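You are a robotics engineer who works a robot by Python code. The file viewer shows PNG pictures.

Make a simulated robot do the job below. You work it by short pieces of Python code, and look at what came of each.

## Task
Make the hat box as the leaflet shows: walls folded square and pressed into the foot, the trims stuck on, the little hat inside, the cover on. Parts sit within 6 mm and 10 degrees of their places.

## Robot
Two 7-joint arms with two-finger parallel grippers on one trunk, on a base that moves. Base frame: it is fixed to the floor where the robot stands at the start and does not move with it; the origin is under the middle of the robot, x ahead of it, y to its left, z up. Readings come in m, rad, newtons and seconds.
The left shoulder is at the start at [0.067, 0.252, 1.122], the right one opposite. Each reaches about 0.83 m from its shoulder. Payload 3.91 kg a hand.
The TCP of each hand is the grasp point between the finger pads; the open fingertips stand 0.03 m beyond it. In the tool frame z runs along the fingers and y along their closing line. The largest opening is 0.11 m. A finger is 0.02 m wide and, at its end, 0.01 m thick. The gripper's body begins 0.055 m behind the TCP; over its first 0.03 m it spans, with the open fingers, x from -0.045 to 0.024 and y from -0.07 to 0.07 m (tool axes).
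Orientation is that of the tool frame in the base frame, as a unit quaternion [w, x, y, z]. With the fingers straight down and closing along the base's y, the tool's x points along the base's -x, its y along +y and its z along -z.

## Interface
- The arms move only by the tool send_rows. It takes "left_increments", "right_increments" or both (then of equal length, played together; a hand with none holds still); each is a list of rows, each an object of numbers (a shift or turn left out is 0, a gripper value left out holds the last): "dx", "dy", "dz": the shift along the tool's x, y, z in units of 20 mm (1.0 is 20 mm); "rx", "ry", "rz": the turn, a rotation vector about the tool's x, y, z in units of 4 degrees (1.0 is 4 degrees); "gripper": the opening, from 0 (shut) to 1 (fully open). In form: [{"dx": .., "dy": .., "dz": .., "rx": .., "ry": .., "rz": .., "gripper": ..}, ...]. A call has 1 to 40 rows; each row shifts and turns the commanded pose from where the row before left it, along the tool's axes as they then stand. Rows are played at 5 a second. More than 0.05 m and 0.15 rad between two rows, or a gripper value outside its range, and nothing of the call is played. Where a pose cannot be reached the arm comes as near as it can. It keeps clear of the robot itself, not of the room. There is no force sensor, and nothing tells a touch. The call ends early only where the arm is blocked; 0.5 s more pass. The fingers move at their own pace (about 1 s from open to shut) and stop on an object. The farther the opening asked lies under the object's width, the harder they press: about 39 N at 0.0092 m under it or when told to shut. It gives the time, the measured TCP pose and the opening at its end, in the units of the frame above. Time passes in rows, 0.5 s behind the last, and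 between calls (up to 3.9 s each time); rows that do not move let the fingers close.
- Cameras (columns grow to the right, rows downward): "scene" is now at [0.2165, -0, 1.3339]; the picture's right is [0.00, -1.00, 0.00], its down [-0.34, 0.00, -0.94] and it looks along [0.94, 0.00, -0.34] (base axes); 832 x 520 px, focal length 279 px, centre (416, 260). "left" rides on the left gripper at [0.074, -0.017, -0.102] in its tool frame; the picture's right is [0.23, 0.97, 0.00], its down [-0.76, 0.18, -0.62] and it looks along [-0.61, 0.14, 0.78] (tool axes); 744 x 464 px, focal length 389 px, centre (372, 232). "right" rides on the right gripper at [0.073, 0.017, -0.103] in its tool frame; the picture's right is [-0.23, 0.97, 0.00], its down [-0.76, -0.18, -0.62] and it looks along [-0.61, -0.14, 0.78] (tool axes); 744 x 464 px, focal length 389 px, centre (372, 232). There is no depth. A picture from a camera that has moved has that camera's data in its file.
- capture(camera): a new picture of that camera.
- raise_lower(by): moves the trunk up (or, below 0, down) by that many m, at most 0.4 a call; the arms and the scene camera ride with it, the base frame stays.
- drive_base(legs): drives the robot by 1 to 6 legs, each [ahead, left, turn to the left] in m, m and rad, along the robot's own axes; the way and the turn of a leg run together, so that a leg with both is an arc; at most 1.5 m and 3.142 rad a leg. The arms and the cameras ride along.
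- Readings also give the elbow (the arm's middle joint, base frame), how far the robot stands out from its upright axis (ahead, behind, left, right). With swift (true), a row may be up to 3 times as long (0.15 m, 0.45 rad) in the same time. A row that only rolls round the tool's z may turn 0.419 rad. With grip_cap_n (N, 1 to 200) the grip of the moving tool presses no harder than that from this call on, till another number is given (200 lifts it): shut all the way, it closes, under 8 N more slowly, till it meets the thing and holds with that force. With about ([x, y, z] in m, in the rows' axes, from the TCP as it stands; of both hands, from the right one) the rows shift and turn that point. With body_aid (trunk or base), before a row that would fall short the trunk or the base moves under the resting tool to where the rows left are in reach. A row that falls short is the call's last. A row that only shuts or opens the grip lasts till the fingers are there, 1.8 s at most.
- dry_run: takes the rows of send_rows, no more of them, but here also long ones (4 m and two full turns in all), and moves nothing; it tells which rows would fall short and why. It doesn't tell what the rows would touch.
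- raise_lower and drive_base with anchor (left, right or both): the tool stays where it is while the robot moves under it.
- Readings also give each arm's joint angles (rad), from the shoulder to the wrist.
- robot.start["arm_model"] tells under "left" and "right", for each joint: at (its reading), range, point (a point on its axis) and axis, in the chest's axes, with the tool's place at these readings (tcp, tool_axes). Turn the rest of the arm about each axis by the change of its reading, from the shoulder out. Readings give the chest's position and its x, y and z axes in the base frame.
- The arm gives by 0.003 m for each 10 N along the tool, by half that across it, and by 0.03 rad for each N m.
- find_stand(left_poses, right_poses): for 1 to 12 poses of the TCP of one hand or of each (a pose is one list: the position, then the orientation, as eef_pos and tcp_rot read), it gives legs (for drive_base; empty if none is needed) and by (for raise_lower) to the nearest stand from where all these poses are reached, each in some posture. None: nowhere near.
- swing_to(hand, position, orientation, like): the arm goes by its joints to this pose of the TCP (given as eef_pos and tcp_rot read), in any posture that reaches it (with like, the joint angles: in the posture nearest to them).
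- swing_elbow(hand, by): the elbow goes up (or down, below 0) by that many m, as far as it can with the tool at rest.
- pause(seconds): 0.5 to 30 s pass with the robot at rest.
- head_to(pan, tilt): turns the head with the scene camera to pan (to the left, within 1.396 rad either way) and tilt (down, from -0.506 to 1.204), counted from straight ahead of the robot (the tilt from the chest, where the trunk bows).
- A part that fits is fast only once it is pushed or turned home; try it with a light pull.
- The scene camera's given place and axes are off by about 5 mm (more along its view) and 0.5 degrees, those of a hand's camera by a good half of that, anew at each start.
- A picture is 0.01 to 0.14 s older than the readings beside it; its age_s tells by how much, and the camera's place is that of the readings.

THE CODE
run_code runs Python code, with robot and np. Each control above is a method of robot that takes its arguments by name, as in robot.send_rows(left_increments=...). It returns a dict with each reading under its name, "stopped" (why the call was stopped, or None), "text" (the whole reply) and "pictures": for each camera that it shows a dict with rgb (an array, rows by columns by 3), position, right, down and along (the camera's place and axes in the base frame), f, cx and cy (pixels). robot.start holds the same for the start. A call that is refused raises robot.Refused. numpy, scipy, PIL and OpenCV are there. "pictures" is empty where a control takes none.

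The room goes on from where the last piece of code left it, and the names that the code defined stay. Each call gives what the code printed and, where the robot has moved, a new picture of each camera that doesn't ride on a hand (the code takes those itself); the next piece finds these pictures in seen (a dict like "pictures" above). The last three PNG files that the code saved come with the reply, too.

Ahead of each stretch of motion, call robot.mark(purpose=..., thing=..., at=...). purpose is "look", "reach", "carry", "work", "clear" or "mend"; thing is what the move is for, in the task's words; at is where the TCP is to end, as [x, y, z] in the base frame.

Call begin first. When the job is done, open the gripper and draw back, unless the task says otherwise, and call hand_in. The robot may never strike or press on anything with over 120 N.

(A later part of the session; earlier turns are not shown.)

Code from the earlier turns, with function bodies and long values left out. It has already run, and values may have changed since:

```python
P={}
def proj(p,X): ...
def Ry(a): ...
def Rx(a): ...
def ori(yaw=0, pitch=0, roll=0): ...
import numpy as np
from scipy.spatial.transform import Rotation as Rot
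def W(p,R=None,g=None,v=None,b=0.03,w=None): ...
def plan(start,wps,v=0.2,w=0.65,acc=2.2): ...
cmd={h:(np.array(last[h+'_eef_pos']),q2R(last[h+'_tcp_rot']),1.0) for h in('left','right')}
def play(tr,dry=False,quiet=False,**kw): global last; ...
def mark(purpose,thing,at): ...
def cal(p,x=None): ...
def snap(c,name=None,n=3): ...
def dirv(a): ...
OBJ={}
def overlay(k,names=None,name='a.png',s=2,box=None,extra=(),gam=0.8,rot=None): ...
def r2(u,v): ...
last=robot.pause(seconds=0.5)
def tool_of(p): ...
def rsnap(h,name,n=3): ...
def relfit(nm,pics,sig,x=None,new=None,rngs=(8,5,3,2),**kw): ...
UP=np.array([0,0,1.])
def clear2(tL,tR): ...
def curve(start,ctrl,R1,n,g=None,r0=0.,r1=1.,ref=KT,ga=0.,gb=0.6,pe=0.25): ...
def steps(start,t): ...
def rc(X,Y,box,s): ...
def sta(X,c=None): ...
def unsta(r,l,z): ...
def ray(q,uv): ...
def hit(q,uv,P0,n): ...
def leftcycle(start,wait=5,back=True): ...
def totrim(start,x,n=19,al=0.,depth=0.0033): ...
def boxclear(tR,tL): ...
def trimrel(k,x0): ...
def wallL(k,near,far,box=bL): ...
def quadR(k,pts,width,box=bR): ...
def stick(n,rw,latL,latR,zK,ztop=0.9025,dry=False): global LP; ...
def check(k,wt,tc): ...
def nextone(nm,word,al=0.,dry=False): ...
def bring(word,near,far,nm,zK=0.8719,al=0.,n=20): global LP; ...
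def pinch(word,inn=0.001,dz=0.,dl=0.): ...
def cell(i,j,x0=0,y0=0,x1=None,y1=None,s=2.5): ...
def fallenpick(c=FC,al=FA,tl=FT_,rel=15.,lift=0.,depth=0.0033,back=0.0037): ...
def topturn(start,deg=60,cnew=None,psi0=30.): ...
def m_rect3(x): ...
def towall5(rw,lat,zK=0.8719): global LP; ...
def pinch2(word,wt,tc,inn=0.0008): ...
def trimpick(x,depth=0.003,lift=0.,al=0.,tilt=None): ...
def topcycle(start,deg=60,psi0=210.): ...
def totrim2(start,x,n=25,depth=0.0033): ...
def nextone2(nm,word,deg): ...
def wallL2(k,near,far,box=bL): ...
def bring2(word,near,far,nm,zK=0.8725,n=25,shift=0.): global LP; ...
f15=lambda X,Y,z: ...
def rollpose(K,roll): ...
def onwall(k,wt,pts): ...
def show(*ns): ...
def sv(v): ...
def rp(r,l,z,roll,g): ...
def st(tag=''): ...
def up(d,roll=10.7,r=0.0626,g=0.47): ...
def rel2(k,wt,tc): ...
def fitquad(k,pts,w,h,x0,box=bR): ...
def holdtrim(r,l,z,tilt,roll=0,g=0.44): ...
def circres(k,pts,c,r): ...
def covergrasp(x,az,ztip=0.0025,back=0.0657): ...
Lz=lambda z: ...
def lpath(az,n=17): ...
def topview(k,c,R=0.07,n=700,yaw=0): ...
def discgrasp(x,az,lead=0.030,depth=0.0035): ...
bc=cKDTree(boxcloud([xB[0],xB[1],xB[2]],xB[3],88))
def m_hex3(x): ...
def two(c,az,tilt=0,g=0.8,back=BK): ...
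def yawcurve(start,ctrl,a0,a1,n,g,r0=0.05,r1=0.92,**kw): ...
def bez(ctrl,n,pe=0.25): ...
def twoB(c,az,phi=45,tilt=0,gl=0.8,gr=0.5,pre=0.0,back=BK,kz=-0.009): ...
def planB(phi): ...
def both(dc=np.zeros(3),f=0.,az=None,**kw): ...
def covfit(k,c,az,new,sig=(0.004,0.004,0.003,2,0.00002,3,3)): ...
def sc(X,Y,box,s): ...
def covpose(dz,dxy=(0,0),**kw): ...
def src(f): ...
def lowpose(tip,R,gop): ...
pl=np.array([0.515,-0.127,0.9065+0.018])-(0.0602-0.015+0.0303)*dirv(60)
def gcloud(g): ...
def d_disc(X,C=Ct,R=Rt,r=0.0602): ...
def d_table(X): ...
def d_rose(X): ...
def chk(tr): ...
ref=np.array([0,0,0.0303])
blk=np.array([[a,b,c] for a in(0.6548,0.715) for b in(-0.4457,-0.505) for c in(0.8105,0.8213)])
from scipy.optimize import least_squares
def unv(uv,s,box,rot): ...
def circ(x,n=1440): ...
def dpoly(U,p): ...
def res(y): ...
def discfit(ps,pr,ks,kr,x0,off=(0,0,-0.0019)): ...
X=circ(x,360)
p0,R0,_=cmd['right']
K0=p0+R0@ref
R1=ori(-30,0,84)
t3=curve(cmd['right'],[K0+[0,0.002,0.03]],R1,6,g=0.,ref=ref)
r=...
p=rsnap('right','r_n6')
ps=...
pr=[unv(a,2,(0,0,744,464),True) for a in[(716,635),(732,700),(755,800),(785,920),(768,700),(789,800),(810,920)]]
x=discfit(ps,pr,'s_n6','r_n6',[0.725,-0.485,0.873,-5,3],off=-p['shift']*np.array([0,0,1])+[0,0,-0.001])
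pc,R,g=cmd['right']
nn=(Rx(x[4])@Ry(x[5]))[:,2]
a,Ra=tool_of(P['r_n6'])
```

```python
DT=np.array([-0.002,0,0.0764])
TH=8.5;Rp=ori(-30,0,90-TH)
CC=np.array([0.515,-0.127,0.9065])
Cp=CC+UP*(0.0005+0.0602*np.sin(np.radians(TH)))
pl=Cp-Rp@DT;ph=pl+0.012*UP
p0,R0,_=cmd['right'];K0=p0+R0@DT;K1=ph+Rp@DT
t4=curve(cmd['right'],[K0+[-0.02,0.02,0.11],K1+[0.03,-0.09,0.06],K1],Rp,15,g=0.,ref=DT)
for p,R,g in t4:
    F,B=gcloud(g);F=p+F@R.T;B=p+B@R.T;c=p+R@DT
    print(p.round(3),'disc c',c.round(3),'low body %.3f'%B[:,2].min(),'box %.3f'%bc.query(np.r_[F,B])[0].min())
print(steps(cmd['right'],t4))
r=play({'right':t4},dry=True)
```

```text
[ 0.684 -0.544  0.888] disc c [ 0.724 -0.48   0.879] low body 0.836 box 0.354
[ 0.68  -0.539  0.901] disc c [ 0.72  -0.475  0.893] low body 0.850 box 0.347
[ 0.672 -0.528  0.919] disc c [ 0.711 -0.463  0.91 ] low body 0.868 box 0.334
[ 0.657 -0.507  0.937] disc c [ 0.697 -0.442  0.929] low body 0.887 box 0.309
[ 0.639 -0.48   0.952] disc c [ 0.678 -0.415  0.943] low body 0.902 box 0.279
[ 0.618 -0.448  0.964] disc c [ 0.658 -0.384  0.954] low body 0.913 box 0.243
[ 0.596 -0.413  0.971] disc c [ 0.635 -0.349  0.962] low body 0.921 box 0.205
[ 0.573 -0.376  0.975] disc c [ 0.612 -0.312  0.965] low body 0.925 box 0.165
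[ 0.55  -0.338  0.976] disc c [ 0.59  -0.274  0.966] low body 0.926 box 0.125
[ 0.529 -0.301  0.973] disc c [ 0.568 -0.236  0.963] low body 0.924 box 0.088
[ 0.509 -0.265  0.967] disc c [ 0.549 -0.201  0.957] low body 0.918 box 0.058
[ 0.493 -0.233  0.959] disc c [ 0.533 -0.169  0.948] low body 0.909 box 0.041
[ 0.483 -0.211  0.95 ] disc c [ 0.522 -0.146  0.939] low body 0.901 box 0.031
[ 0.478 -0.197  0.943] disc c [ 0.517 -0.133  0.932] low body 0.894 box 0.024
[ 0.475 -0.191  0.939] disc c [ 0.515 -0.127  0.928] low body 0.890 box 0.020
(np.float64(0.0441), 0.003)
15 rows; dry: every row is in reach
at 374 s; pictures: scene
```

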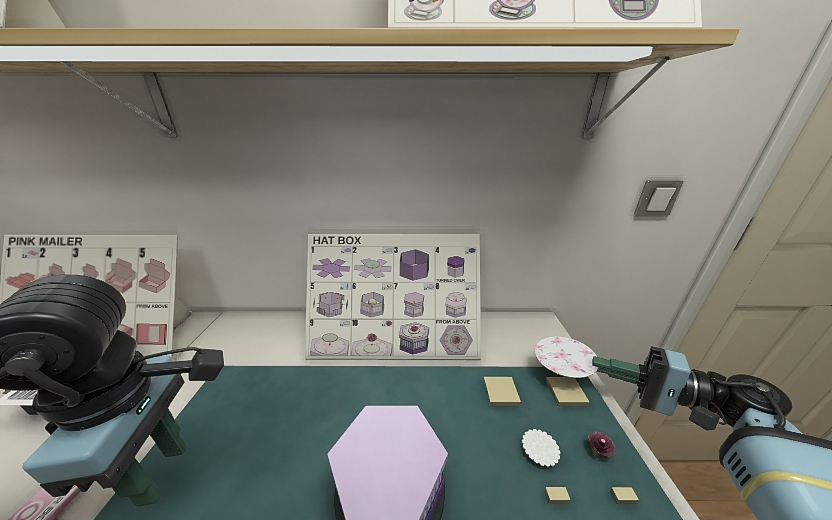

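```python
snap('scene','s_c0')
mark('carry','floral disc',pl)
r=play({'right':t4})
p=rsnap('right','r_n7');print(p['shift']);snap('scene','s_n7')
cv_=covfit('s_c0',np.array([0.5159,-0.1257,0.904]),120,'covS',sig=(0.004,0.004,0.00001,2,0.00002,0.001,0.001))
c=cmd['right'][0]+Rp@DT
OBJ['pink3']['x']=np.array([c[0],c[1],c[2]+0.0005,0.0602,-TH*np.sin(np.radians(60)),TH*0.5])
OBJ['covR']=dict(OBJ['covS']);OBJ['covR']['x']=np.r_[CC,0,0.0718,0,0]
overlay('r_n7',['pink3','covR'],'r.png',s=2,gam=1.2)
overlay('s_n7',['pink3','covS'],'s.png',s=8,box=(305,380,485,520))
```

```text
NOTE ["right joints allow a turn about the tool's z of: [0.873, -1.92]"]
right p [ 0.4765 -0.1933  0.9361] err mm [ 1.  -1.8 -3.1] rot err deg [-0.09 -0.03  0.06] grip 0.0 
   q [0.436, 0.157, -0.311, 2.375, -2.234, 1.019, -2.115] elbow [0.2789, -0.3962, 0.7893]
t 377.4 stopped None chest [0.1638, -0.1206, 1.1321] [0.8441, 0.2574, -0.4704]
[-0.0009  0.0018  0.0023]
covS [ 0.5152 -0.1259  0.904   0.0198  0.0718  0.     -0.    ] s_c0:60/0.22
at 377 s; pictures: scene, r.png, s.png
```

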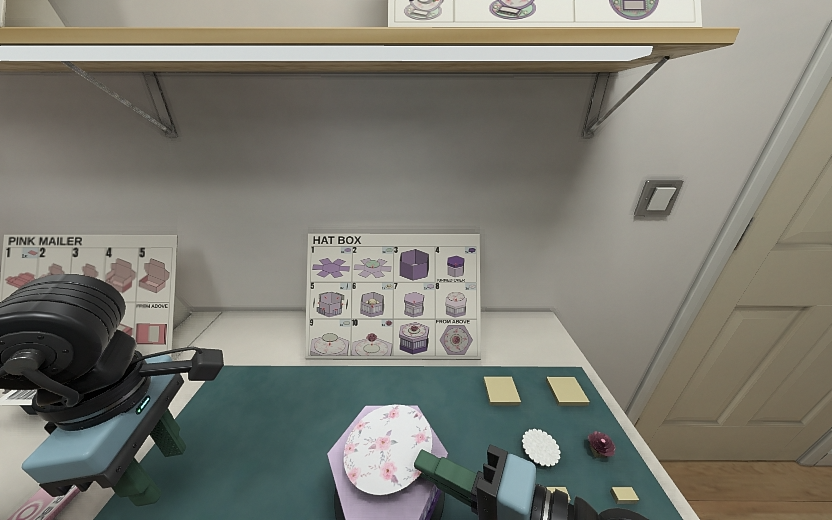

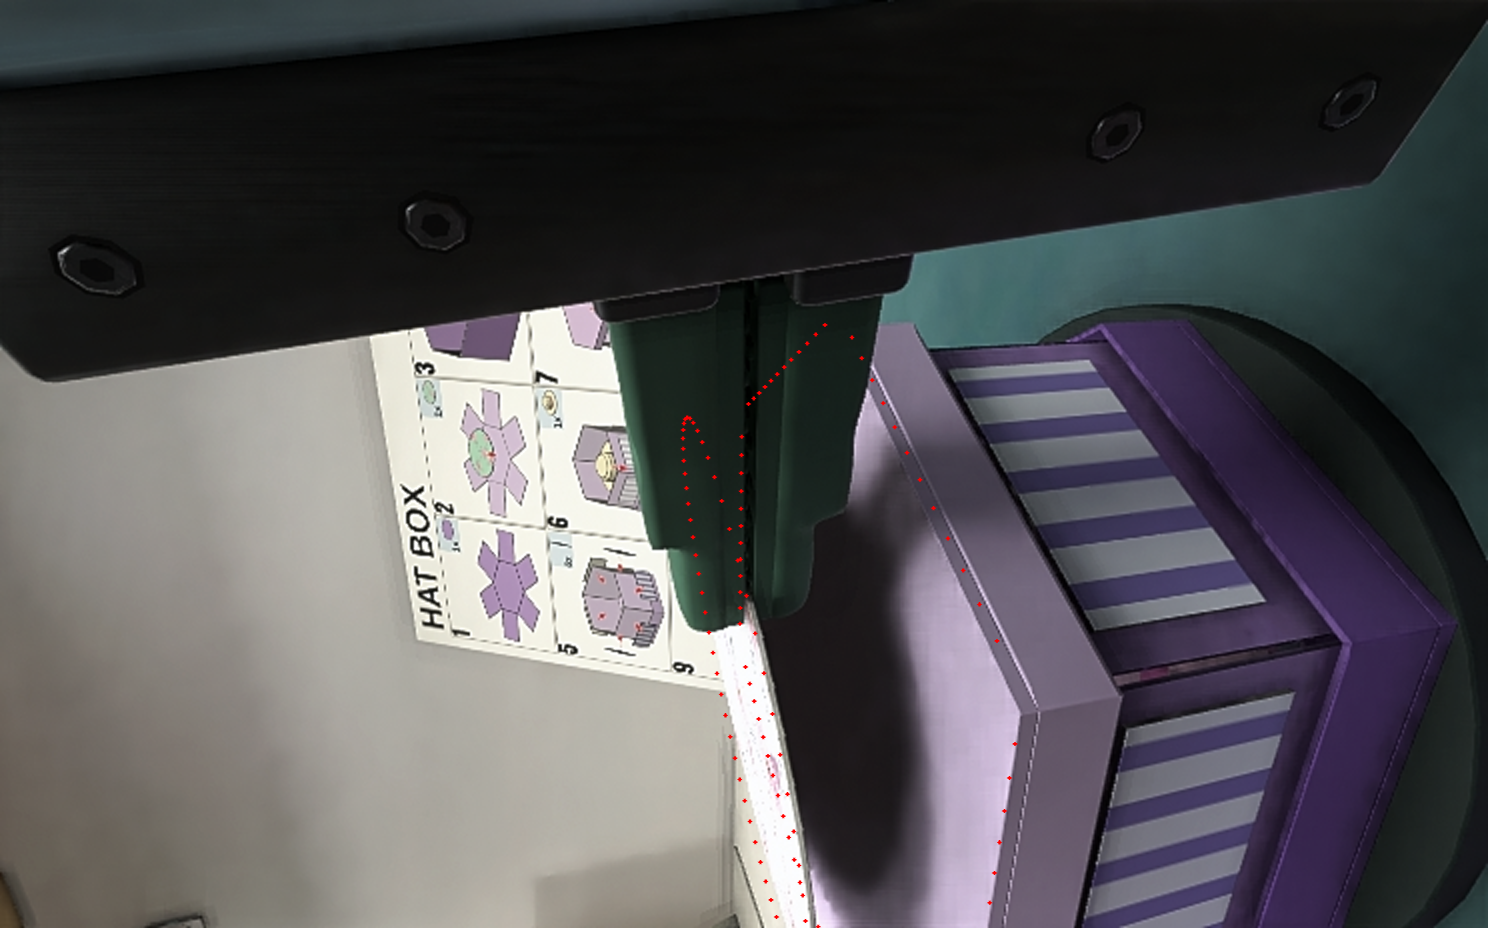

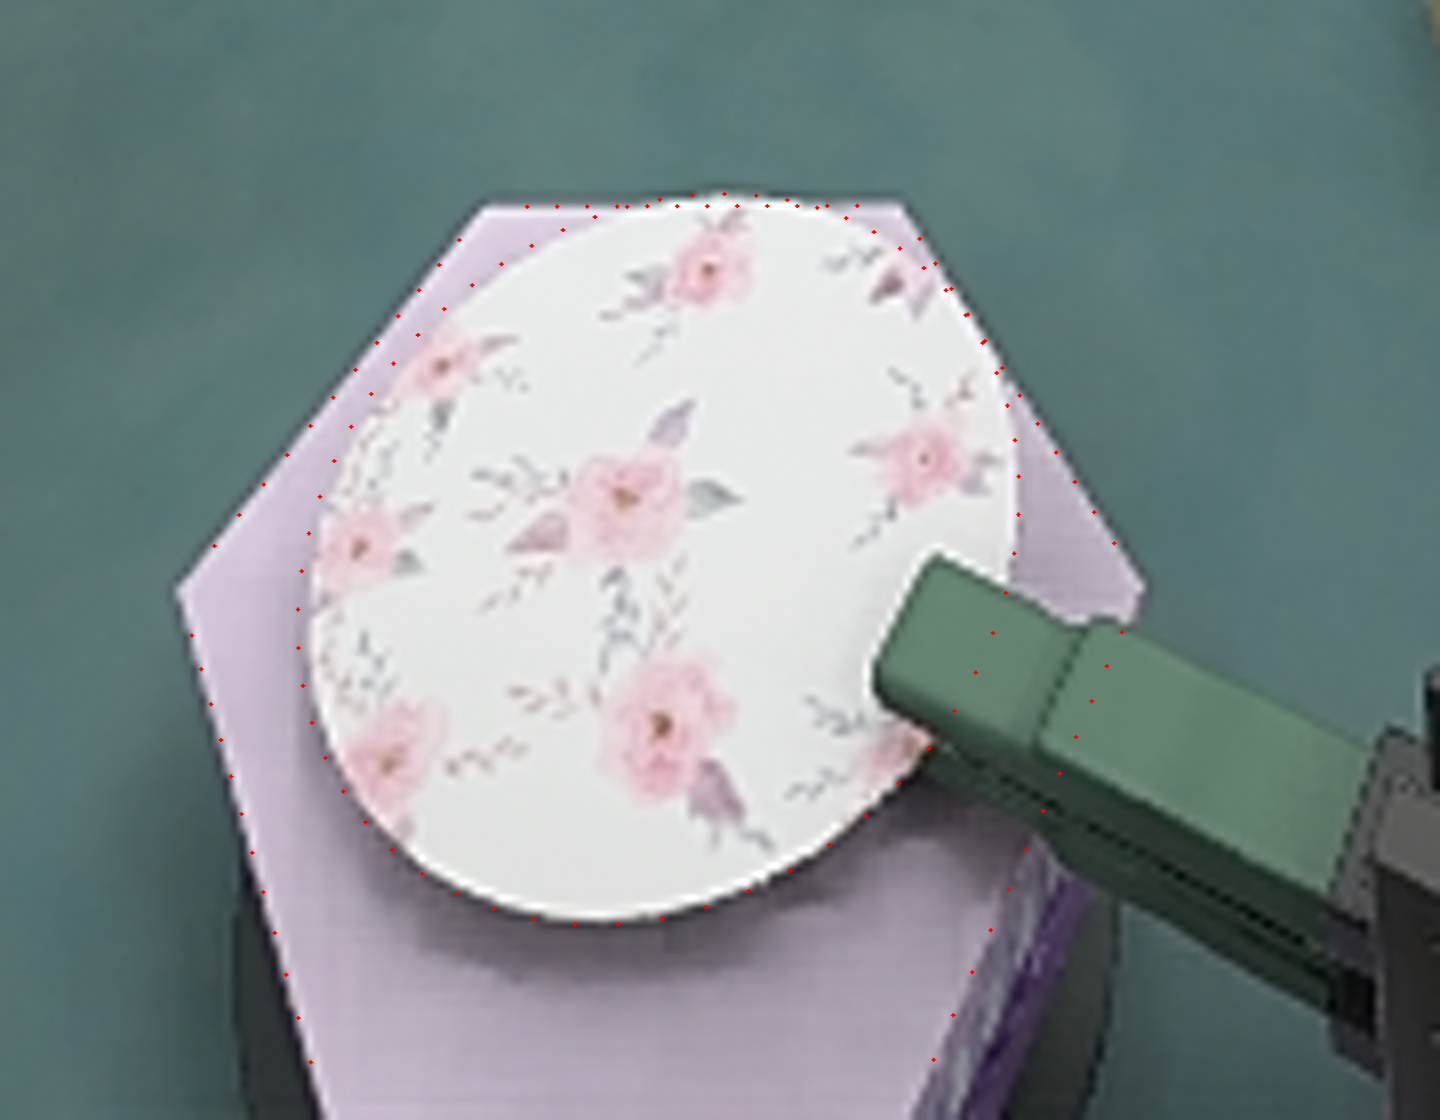

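```python
p=rsnap('right','r_n7');print(p['shift']);snap('scene','s_n7')
q=cal(P['r_n7'])
# cover's top edges in the right picture
pts=[(880,400),(930,505),(975,610),(1020,712),(1005,800),(990,900)]
print('corner',hit(q,r2(1020,713),CC,UP),'expected',CC+0.0829*dirv(-150))
xr=relfit('covR',['r_n7'],[0.003,0.003,0.003,1,0.00002,0.001,0.001],x=np.r_[CC,0,0.0718,0,0],new='covR',fn=m_hex3,pol=0,thr=6,rngs=(4,3,2))
cs=covfit('s_n7',np.array([0.5152,-0.1259,0.904]),120,'covS2',sig=(0.004,0.004,0.00001,0.2,0.00002,0.001,0.001))
for z in(0.9235,0.925,0.9265):
    xs=relfit('pink3',['s_n7'],[0.004,0.004,0.00001,1e-5,0.5,0.5],x=[0.5152,-0.127,z,0.0602,-8.4,4.8],new='pinkS',rngs=(3,2,2),pol=1,thr=8)
xs=relfit('pink3',['s_n7'],[0.004,0.004,0.004,1e-5,2,2],x=[0.5152,-0.127,0.925,0.0602,-8.4,4.8],new='pinkS',rngs=(3,2,2),pol=1,thr=8)
overlay('r_n7',['covR'],'r.png',s=4,box=(100,0,440,330),gam=1.0)
overlay('s_n7',['pinkS','covS2'],'s.png',s=8,box=(305,380,485,520))
print([k for k in P if P[k]['cam']=='scene'][:20])
```

```text
[-0.0009  0.0018  0.0023]
corner [ 0.4431 -0.1655  0.9065] expected [ 0.4432 -0.1684  0.9065]
covR [ 0.517  -0.1268  0.9045  0.1582  0.0718 -0.      0.    ] r_n7:24/0.11
covS2 [ 0.5154 -0.1258  0.904   0.1056  0.0718 -0.     -0.    ] s_n7:56/0.20
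pinkS [ 0.5179 -0.1275  0.9235  0.0602 -8.6241  4.0413] s_n7:55/0.16
pinkS [ 0.5171 -0.1277  0.925   0.0602 -8.7257  4.3424] s_n7:55/0.11
pinkS [ 0.5163 -0.1279  0.9265  0.0602 -8.7865  4.6646] s_n7:55/0.15
pinkS [ 0.5171 -0.1277  0.925   0.0602 -8.8299  4.2922] s_n7:55/0.12
['scene0', 'scene1', 'scene2', 'scene3', 'scene4', 'scene5', 's_f1', 's_f4', 's_f7', 's_f8', 's_f10', 's_b1', 's_b7', 's_b8', 's_b9', 's_b10', 's_b12', 's_c0', 's_c2', 's_c3']
at 377 s; pictures: r.png, s.png
```

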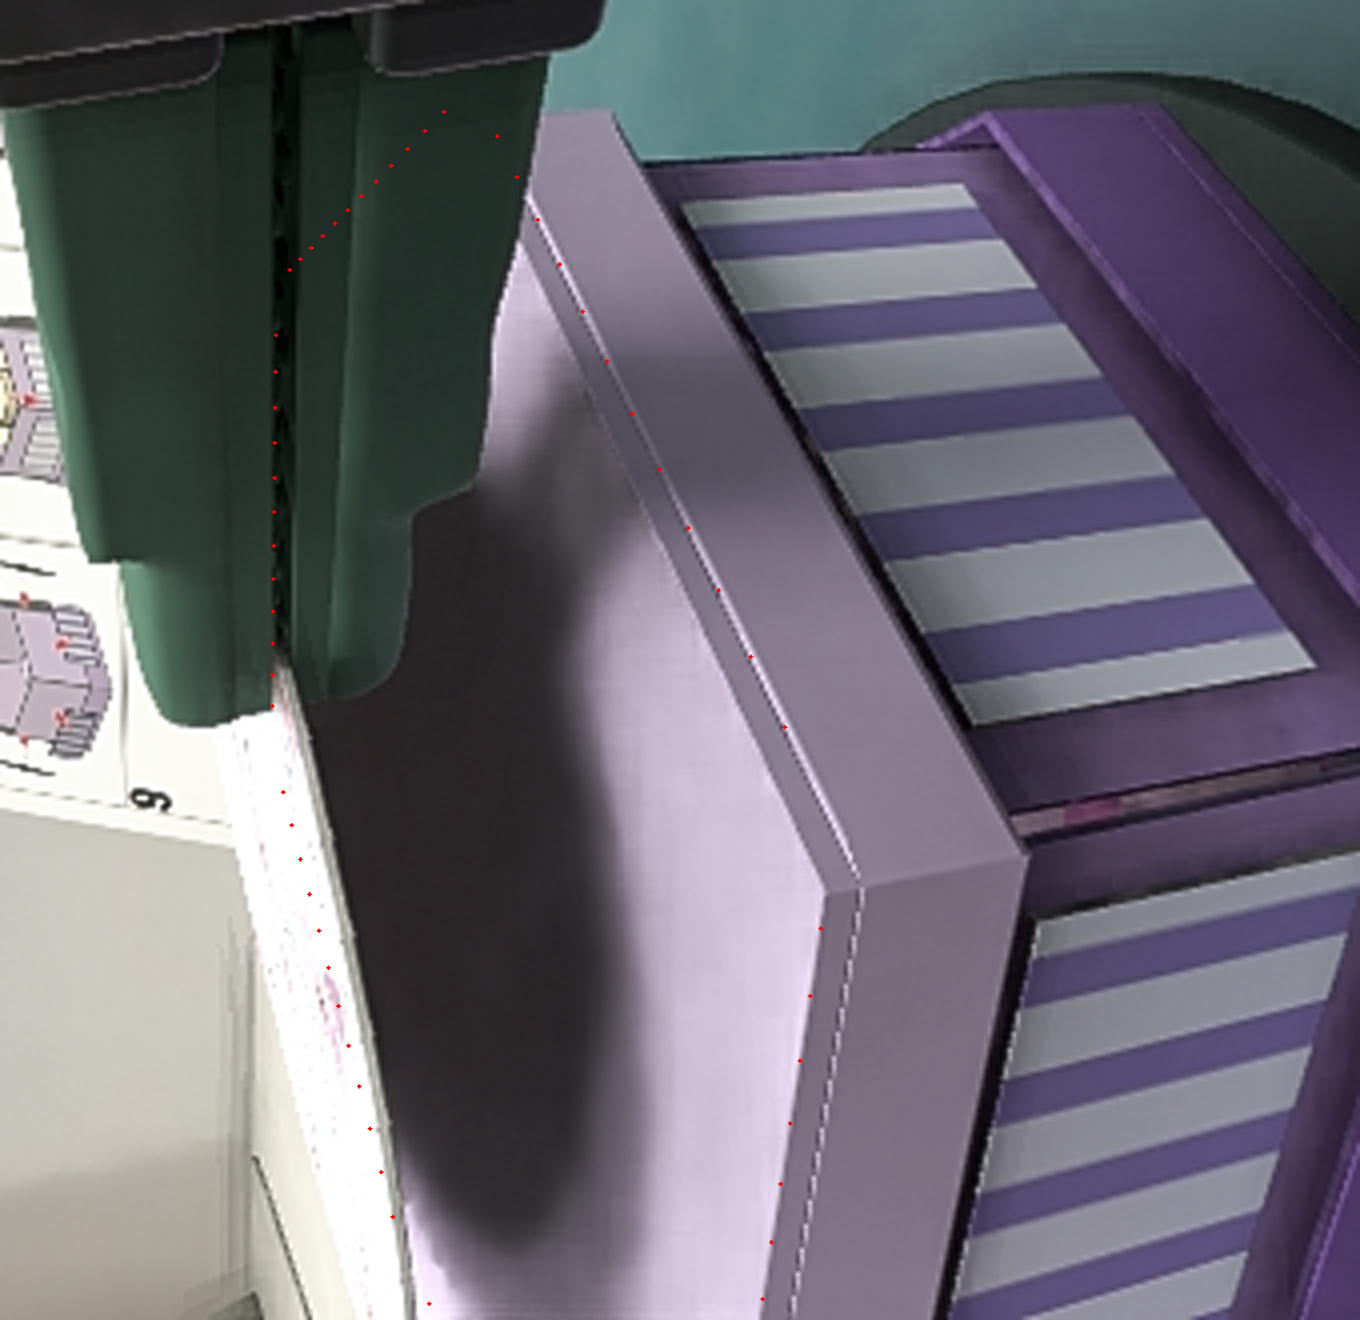

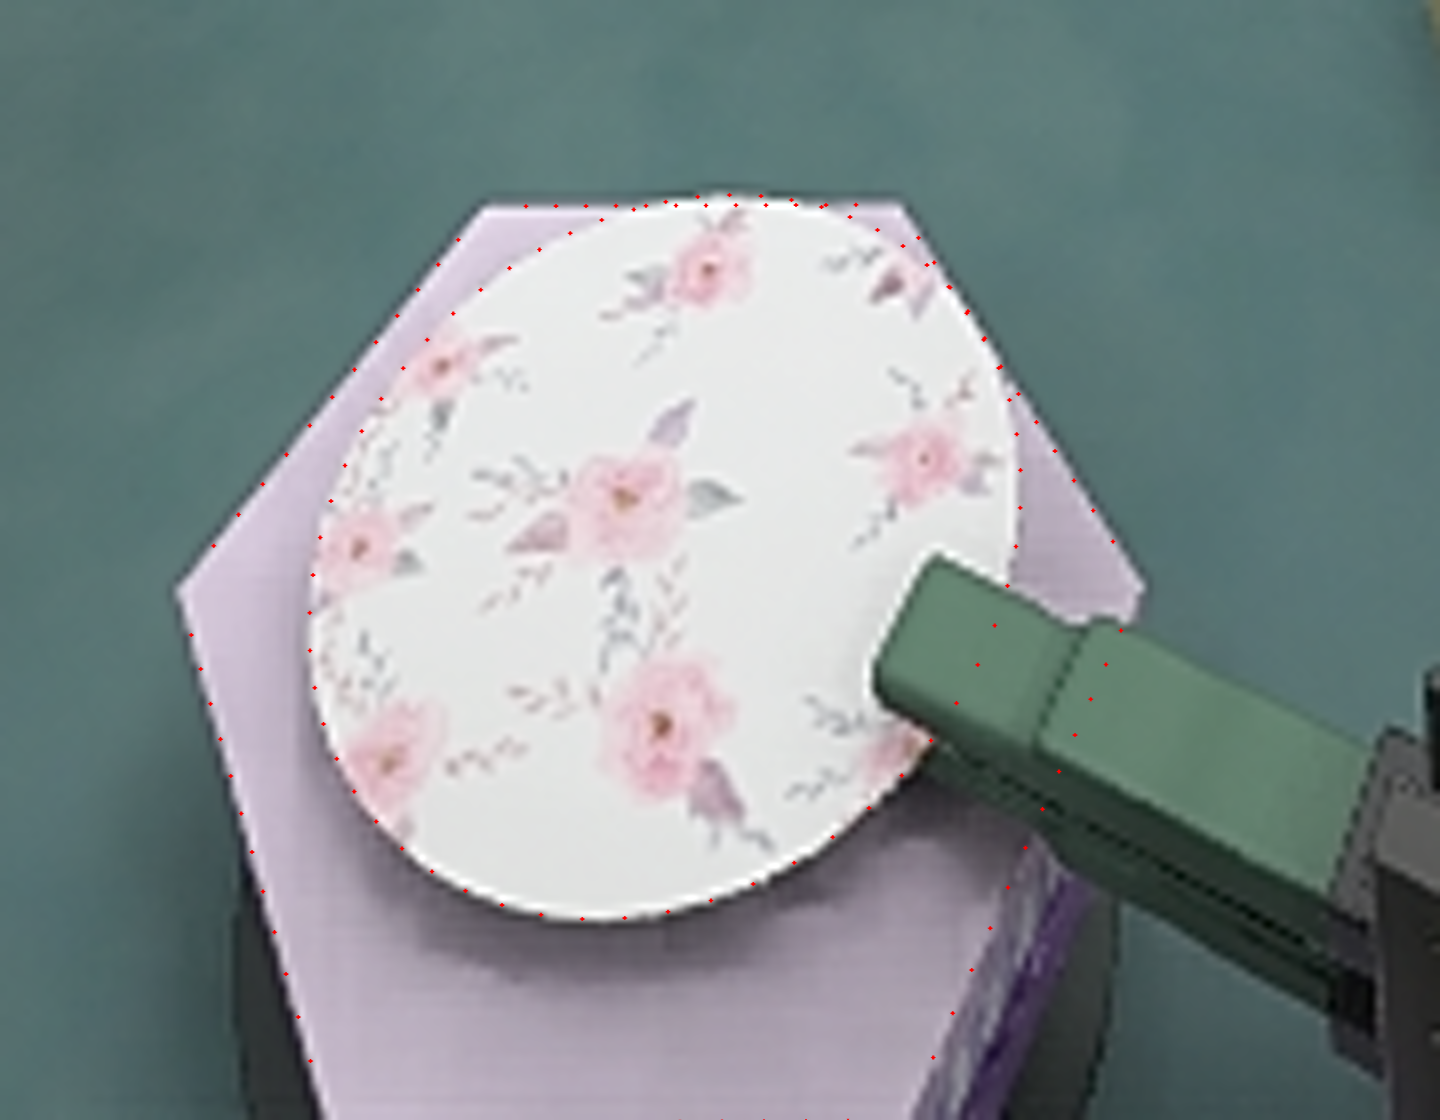

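```python
for k in ['scene2','scene3','scene4','scene5']: print(k,cal(P[k])['position'].round(3),cal(P[k])['along'].round(2))
E=np.array([[w,u,0.805] for w in(0.2,0.25,0.3,0.35) for u in np.arange(-0.57,0.3,0.03)])
overlay('scene3',[],'s.png',s=1.75,extra=[E])
CL=np.array([0.5129,-0.1269,0.9068])
RL=cmd['left'][1];TIP=np.array([0,0,0.0303])
kh=CL+0.036*dirv(60);kh[2]=0.924
K0=cmd['left'][0]+RL@TIP
tL=curve(cmd['left'],[K0+[0.02,-0.08,0.03],kh+[0,0.03,0.04],kh],RL,11,g=0.,ref=TIP)
pl=cmd['right'][0]+np.array([-0.0012,0.0027,-0.0090])
tR=plan(cmd['right'],[W(pl)],v=0.012)
print(len(tR),clear2(tL,tR),steps(cmd['left'],tL))
r=play({'left':tL,'right':tR},dry=True)
```

```text
scene2 [ 0.211 -0.065  1.316] [ 0.85 -0.26 -0.45]
scene3 [ 0.21  -0.064  1.319] [ 0.85 -0.26 -0.45]
scene4 [ 0.291 -0.164  1.319] [ 0.89 -0.   -0.45]
scene5 [ 0.291 -0.164  1.319] [ 0.89 -0.   -0.45]
7 [209 197 180 164 151 133 109  89  74  67  63] (np.float64(0.032), 0.0)
11 rows; dry: every row is in reach
at 377 s; pictures: scene, s.png
```

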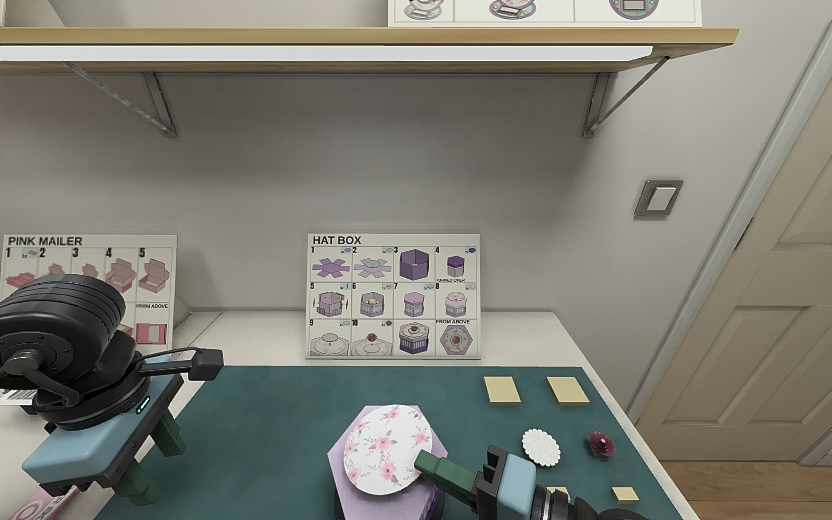

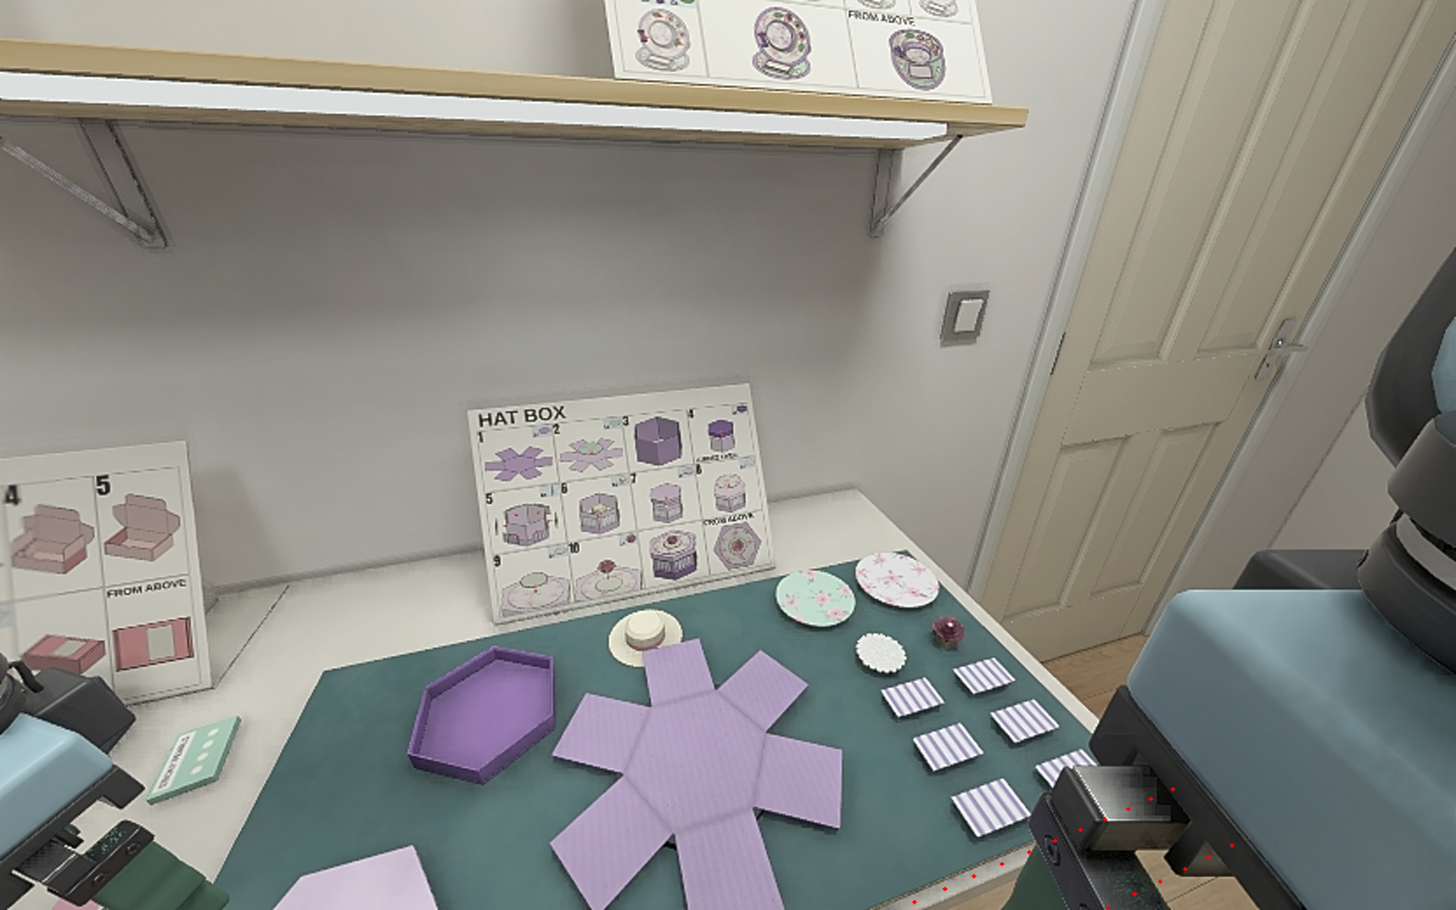

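```python
mark('carry','floral disc',pl)
r=play({'left':tL,'right':tR})
pL=rsnap('left','l_n8');pR=rsnap('right','r_n8');print(pL['shift'],pR['shift']);snap('scene','s_n8')
xs=relfit('pink3',['s_n8'],[0.004,0.004,0.001,1e-5,1,1],x=[0.5159,-0.125,0.916,0.0602,-8.8,4.3],new='pinkS',rngs=(3,2,2),pol=1,thr=8)
xl=relfit('pink3',['l_n8'],[0.004,0.004,0.003,1e-5,1,1],x=[CL[0],CL[1],0.9188,0.0602,-8.8,4.3],new='pinkL',rngs=(6,4,3,2),pol=1,thr=8)
cl=relfit('covR',['l_n8'],[0.003,0.003,0.003,1,0.00002,0.5,0.5],x=np.r_[CL,0,0.0718,0,0],new='covL',fn=m_hex3,pol=0,thr=6,rngs=(5,3,2))
overlay('l_n8',['pinkL','covL'],'l.png',s=2,gam=1.3)
overlay('r_n8',[],'r.png',s=2,gam=1.0)
overlay('s_n8',['pinkS','covS2'],'s.png',s=8,box=(305,380,485,520))
```

```text
NOTE ["left joints allow a turn about the tool's z of: [2.967, -2.967]", "right joints allow a turn about the tool's z of: [0.873, -1.92]"]
left p [ 0.5327 -0.096   0.9521] err mm [ 1.8 -0.3 -2.2] rot err deg [ 0.01  0.16 -0.18] grip 0.0001 
   q [2.145, 0.44, -1.614, 1.841, -1.496, 1.543, 0.002] elbow [0.3737, 0.3262, 1.1474]
right p [ 0.4753 -0.1916  0.9282] err mm [ 1.  -2.9 -2. ] rot err deg [-0.06  0.05  0.13] grip 0.0 
   q [0.414, 0.15, -0.314, 2.358, -2.229, 1.002, -2.152] elbow [0.2693, -0.3926, 0.7903]
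t 380.0 stopped None chest [0.1634, -0.1217, 1.1325] [0.8446, 0.2575, -0.4695]
[-0.0044  0.0008  0.0028] [0.0001 0.0033 0.0019]
pinkS [ 0.5171 -0.1247  0.9143  0.0602 -8.4266  4.5048] s_n8:48/0.08
pinkL [ 0.5136 -0.1263  0.9191  0.0602 -8.334   3.4169] l_n8:23/0.19
covL [ 0.5124 -0.1267  0.9073  0.0284  0.0718 -0.0246  0.0269] l_n8:33/0.03
at 380 s; pictures: scene, l.png, r.png, s.png
```

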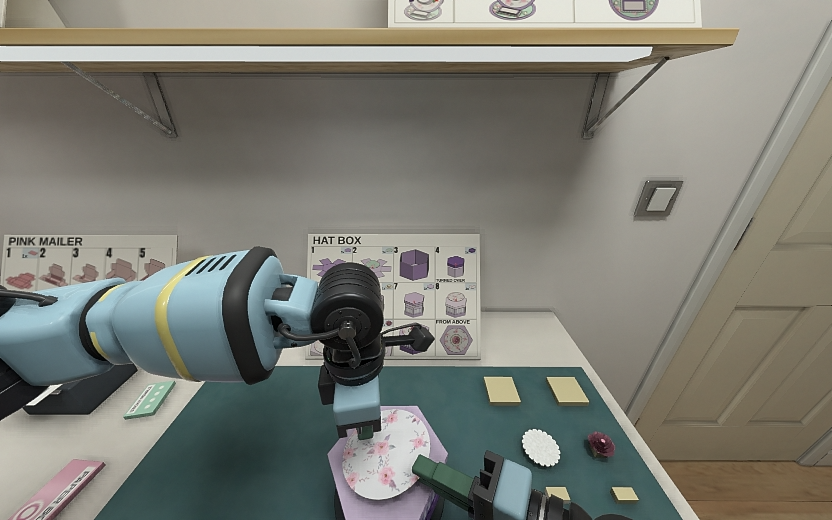

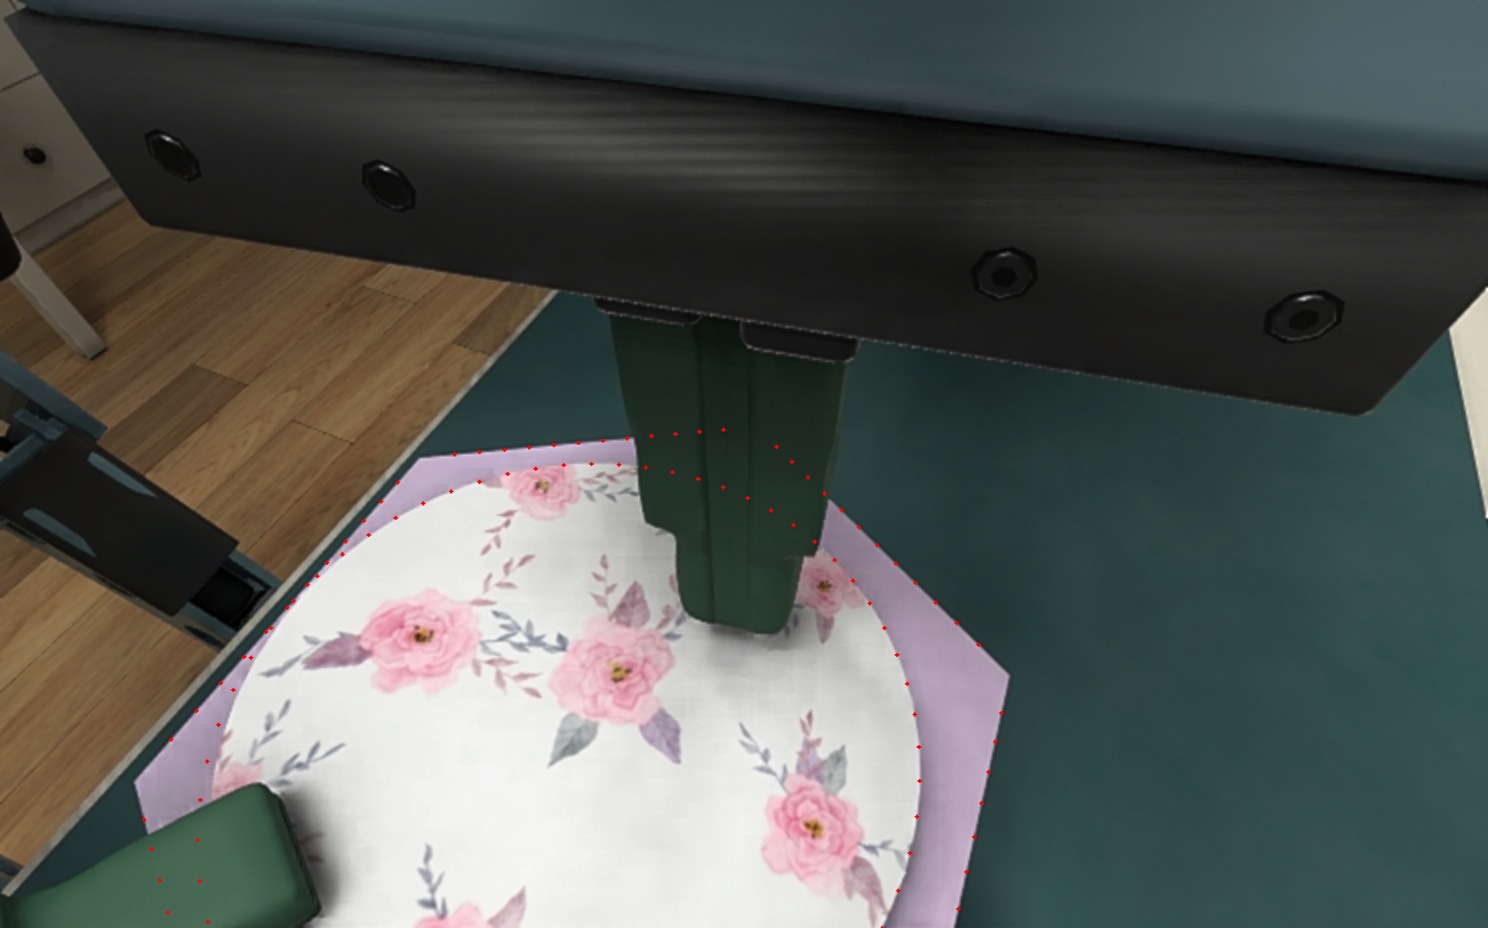

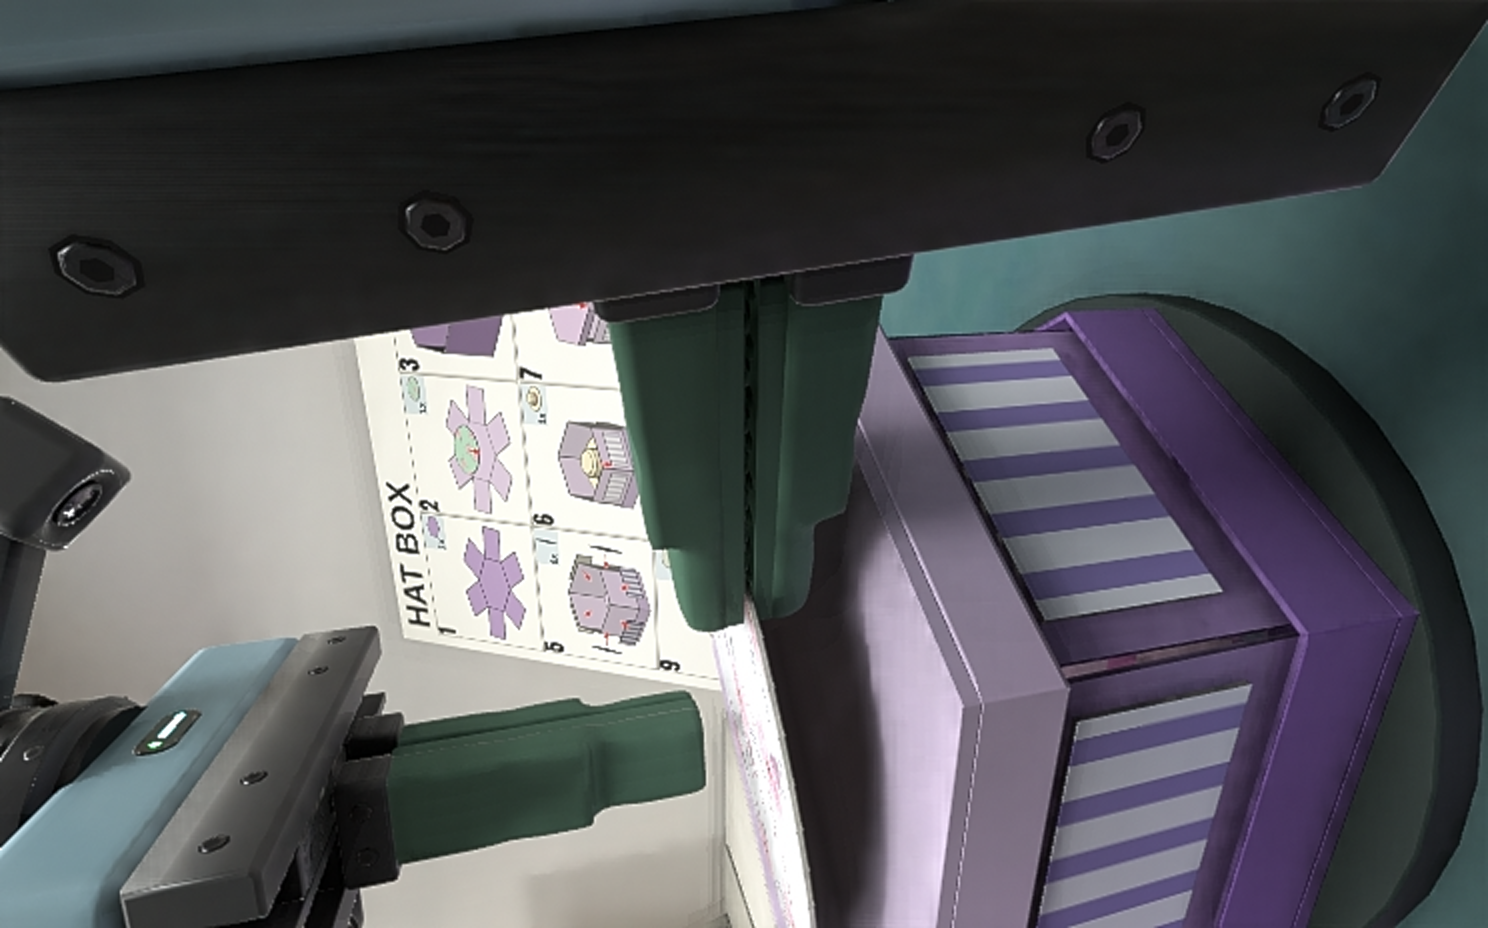

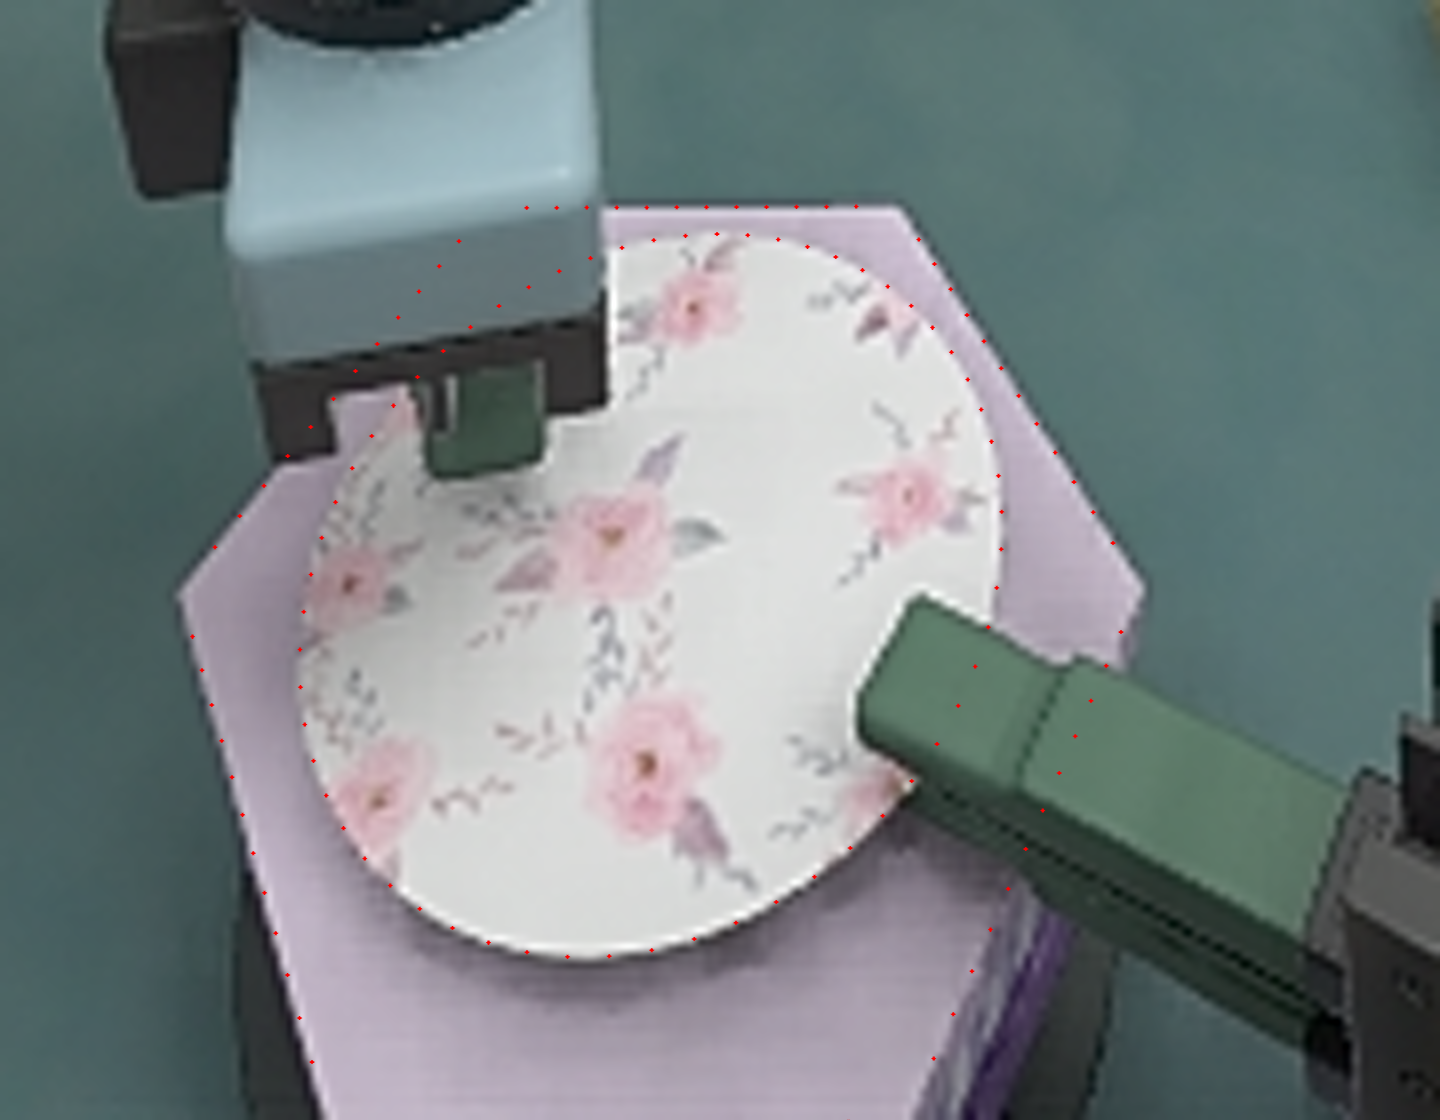

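```python
pL0=cmd['left'][0].copy();pR0=cmd['right'][0].copy()
zl=[0.9215,0.919,0.9165,0.9142,0.9127,0.9120,0.9116,0.9112,0.9108,0.9105,0.9105,0.9105,0.9105]
dz=[0.0007,0.0015,0.002]+[0.002]*10
dx=[0,0,0,0,0,0,0.002,0.006,0.011,0.017,0.024,0.030,0.033]
tL=[(np.r_[pL0[:2],z+0.0303],RL,0.) for z in zl]
tR=[(pR0-a*UP-b*dirv(60),Rp,0.06) for a,b in zip(dz,dx)]
r=play({'left':tL,'right':tR},dry=True)
if 'every row is in reach' in r['text']:
    mark('clear','floral disc',tR[-1][0])
    r=play({'left':tL,'right':tR})
    pL=rsnap('left','l_n9');pR=rsnap('right','r_n9');print(pL['shift'],pR['shift']);snap('scene','s_n9')
    xs=relfit('pink3',['s_n9'],[0.004,0.004,0.0003,1e-5,1,1],x=[0.5159,-0.1255,0.9052,0.0602,0,0],new='pinkS',rngs=(3,2,2),pol=1,thr=8)
    cs=covfit('s_n9',np.array([0.5152,-0.1259,0.904]),120,'covS2',sig=(0.004,0.004,0.00001,0.2,0.00002,0.001,0.001))
    xl=relfit('pink3',['l_n9'],[0.004,0.004,0.003,1e-5,1,1],x=[CL[0],CL[1],0.9085,0.0602,0,0],new='pinkL',rngs=(8,5,3,2),pol=1,thr=8)
    cl=relfit('covR',['l_n9'],[0.003,0.003,0.003,1,0.00002,0.5,0.5],x=np.r_[CL,0,0.0718,0,0],new='covL',fn=m_hex3,pol=0,thr=6,rngs=(5,3,2))
    overlay('l_n9',['pinkL','covL'],'l.png',s=2,gam=1.3)
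    overlay('r_n9',[],'r.png',s=2,gam=1.0)
    overlay('s_n9',['pinkS','covS2'],'s.png',s=8,box=(305,380,485,520))
```

```text
13 rows; dry: every row is in reach
NOTE ["left joints allow a turn about the tool's z of: [2.967, -2.967]", "right joints allow a turn about the tool's z of: [1.222, -1.92]"]
left p [ 0.5307 -0.0977  0.9388] err mm [-0.2 -2.  -2. ] rot err deg [ 0.01  0.16 -0.18] grip 0.0001 
   q [2.122, 0.438, -1.628, 1.843, -1.52, 1.525, 0.003] elbow [0.374, 0.3227, 1.1382]
right p [ 0.4581 -0.2203  0.9259] err mm [ 0.3 -2.9 -2.3] rot err deg [-0.06  0.05  0.13] grip 0.006 
   q [0.346, 0.232, -0.248, 2.419, -2.136, 0.981, -2.175] elbow [0.256, -0.4275, 0.7978]
t 382.9 stopped None chest [0.1633, -0.1217, 1.1325] [0.8446, 0.2575, -0.4694]
[-0.0042  0.0011  0.0021] [-0.001   0.0024  0.0003]
pinkS [ 0.5167 -0.1254  0.905   0.0602  0.2294  0.6461] s_n9:49/0.10
covS2 [ 0.5146 -0.1261  0.904  -0.0278  0.0718 -0.     -0.    ] s_n9:50/0.24
pinkL [ 0.5135 -0.1253  0.9077  0.0602 -0.1717  0.1696] l_n9:29/0.11
covL [ 0.5122 -0.1262  0.9074 -0.0093  0.0718  0.0024  0.0562] l_n9:36/0.03
at 383 s; pictures: scene, l.png, r.png, s.png
```

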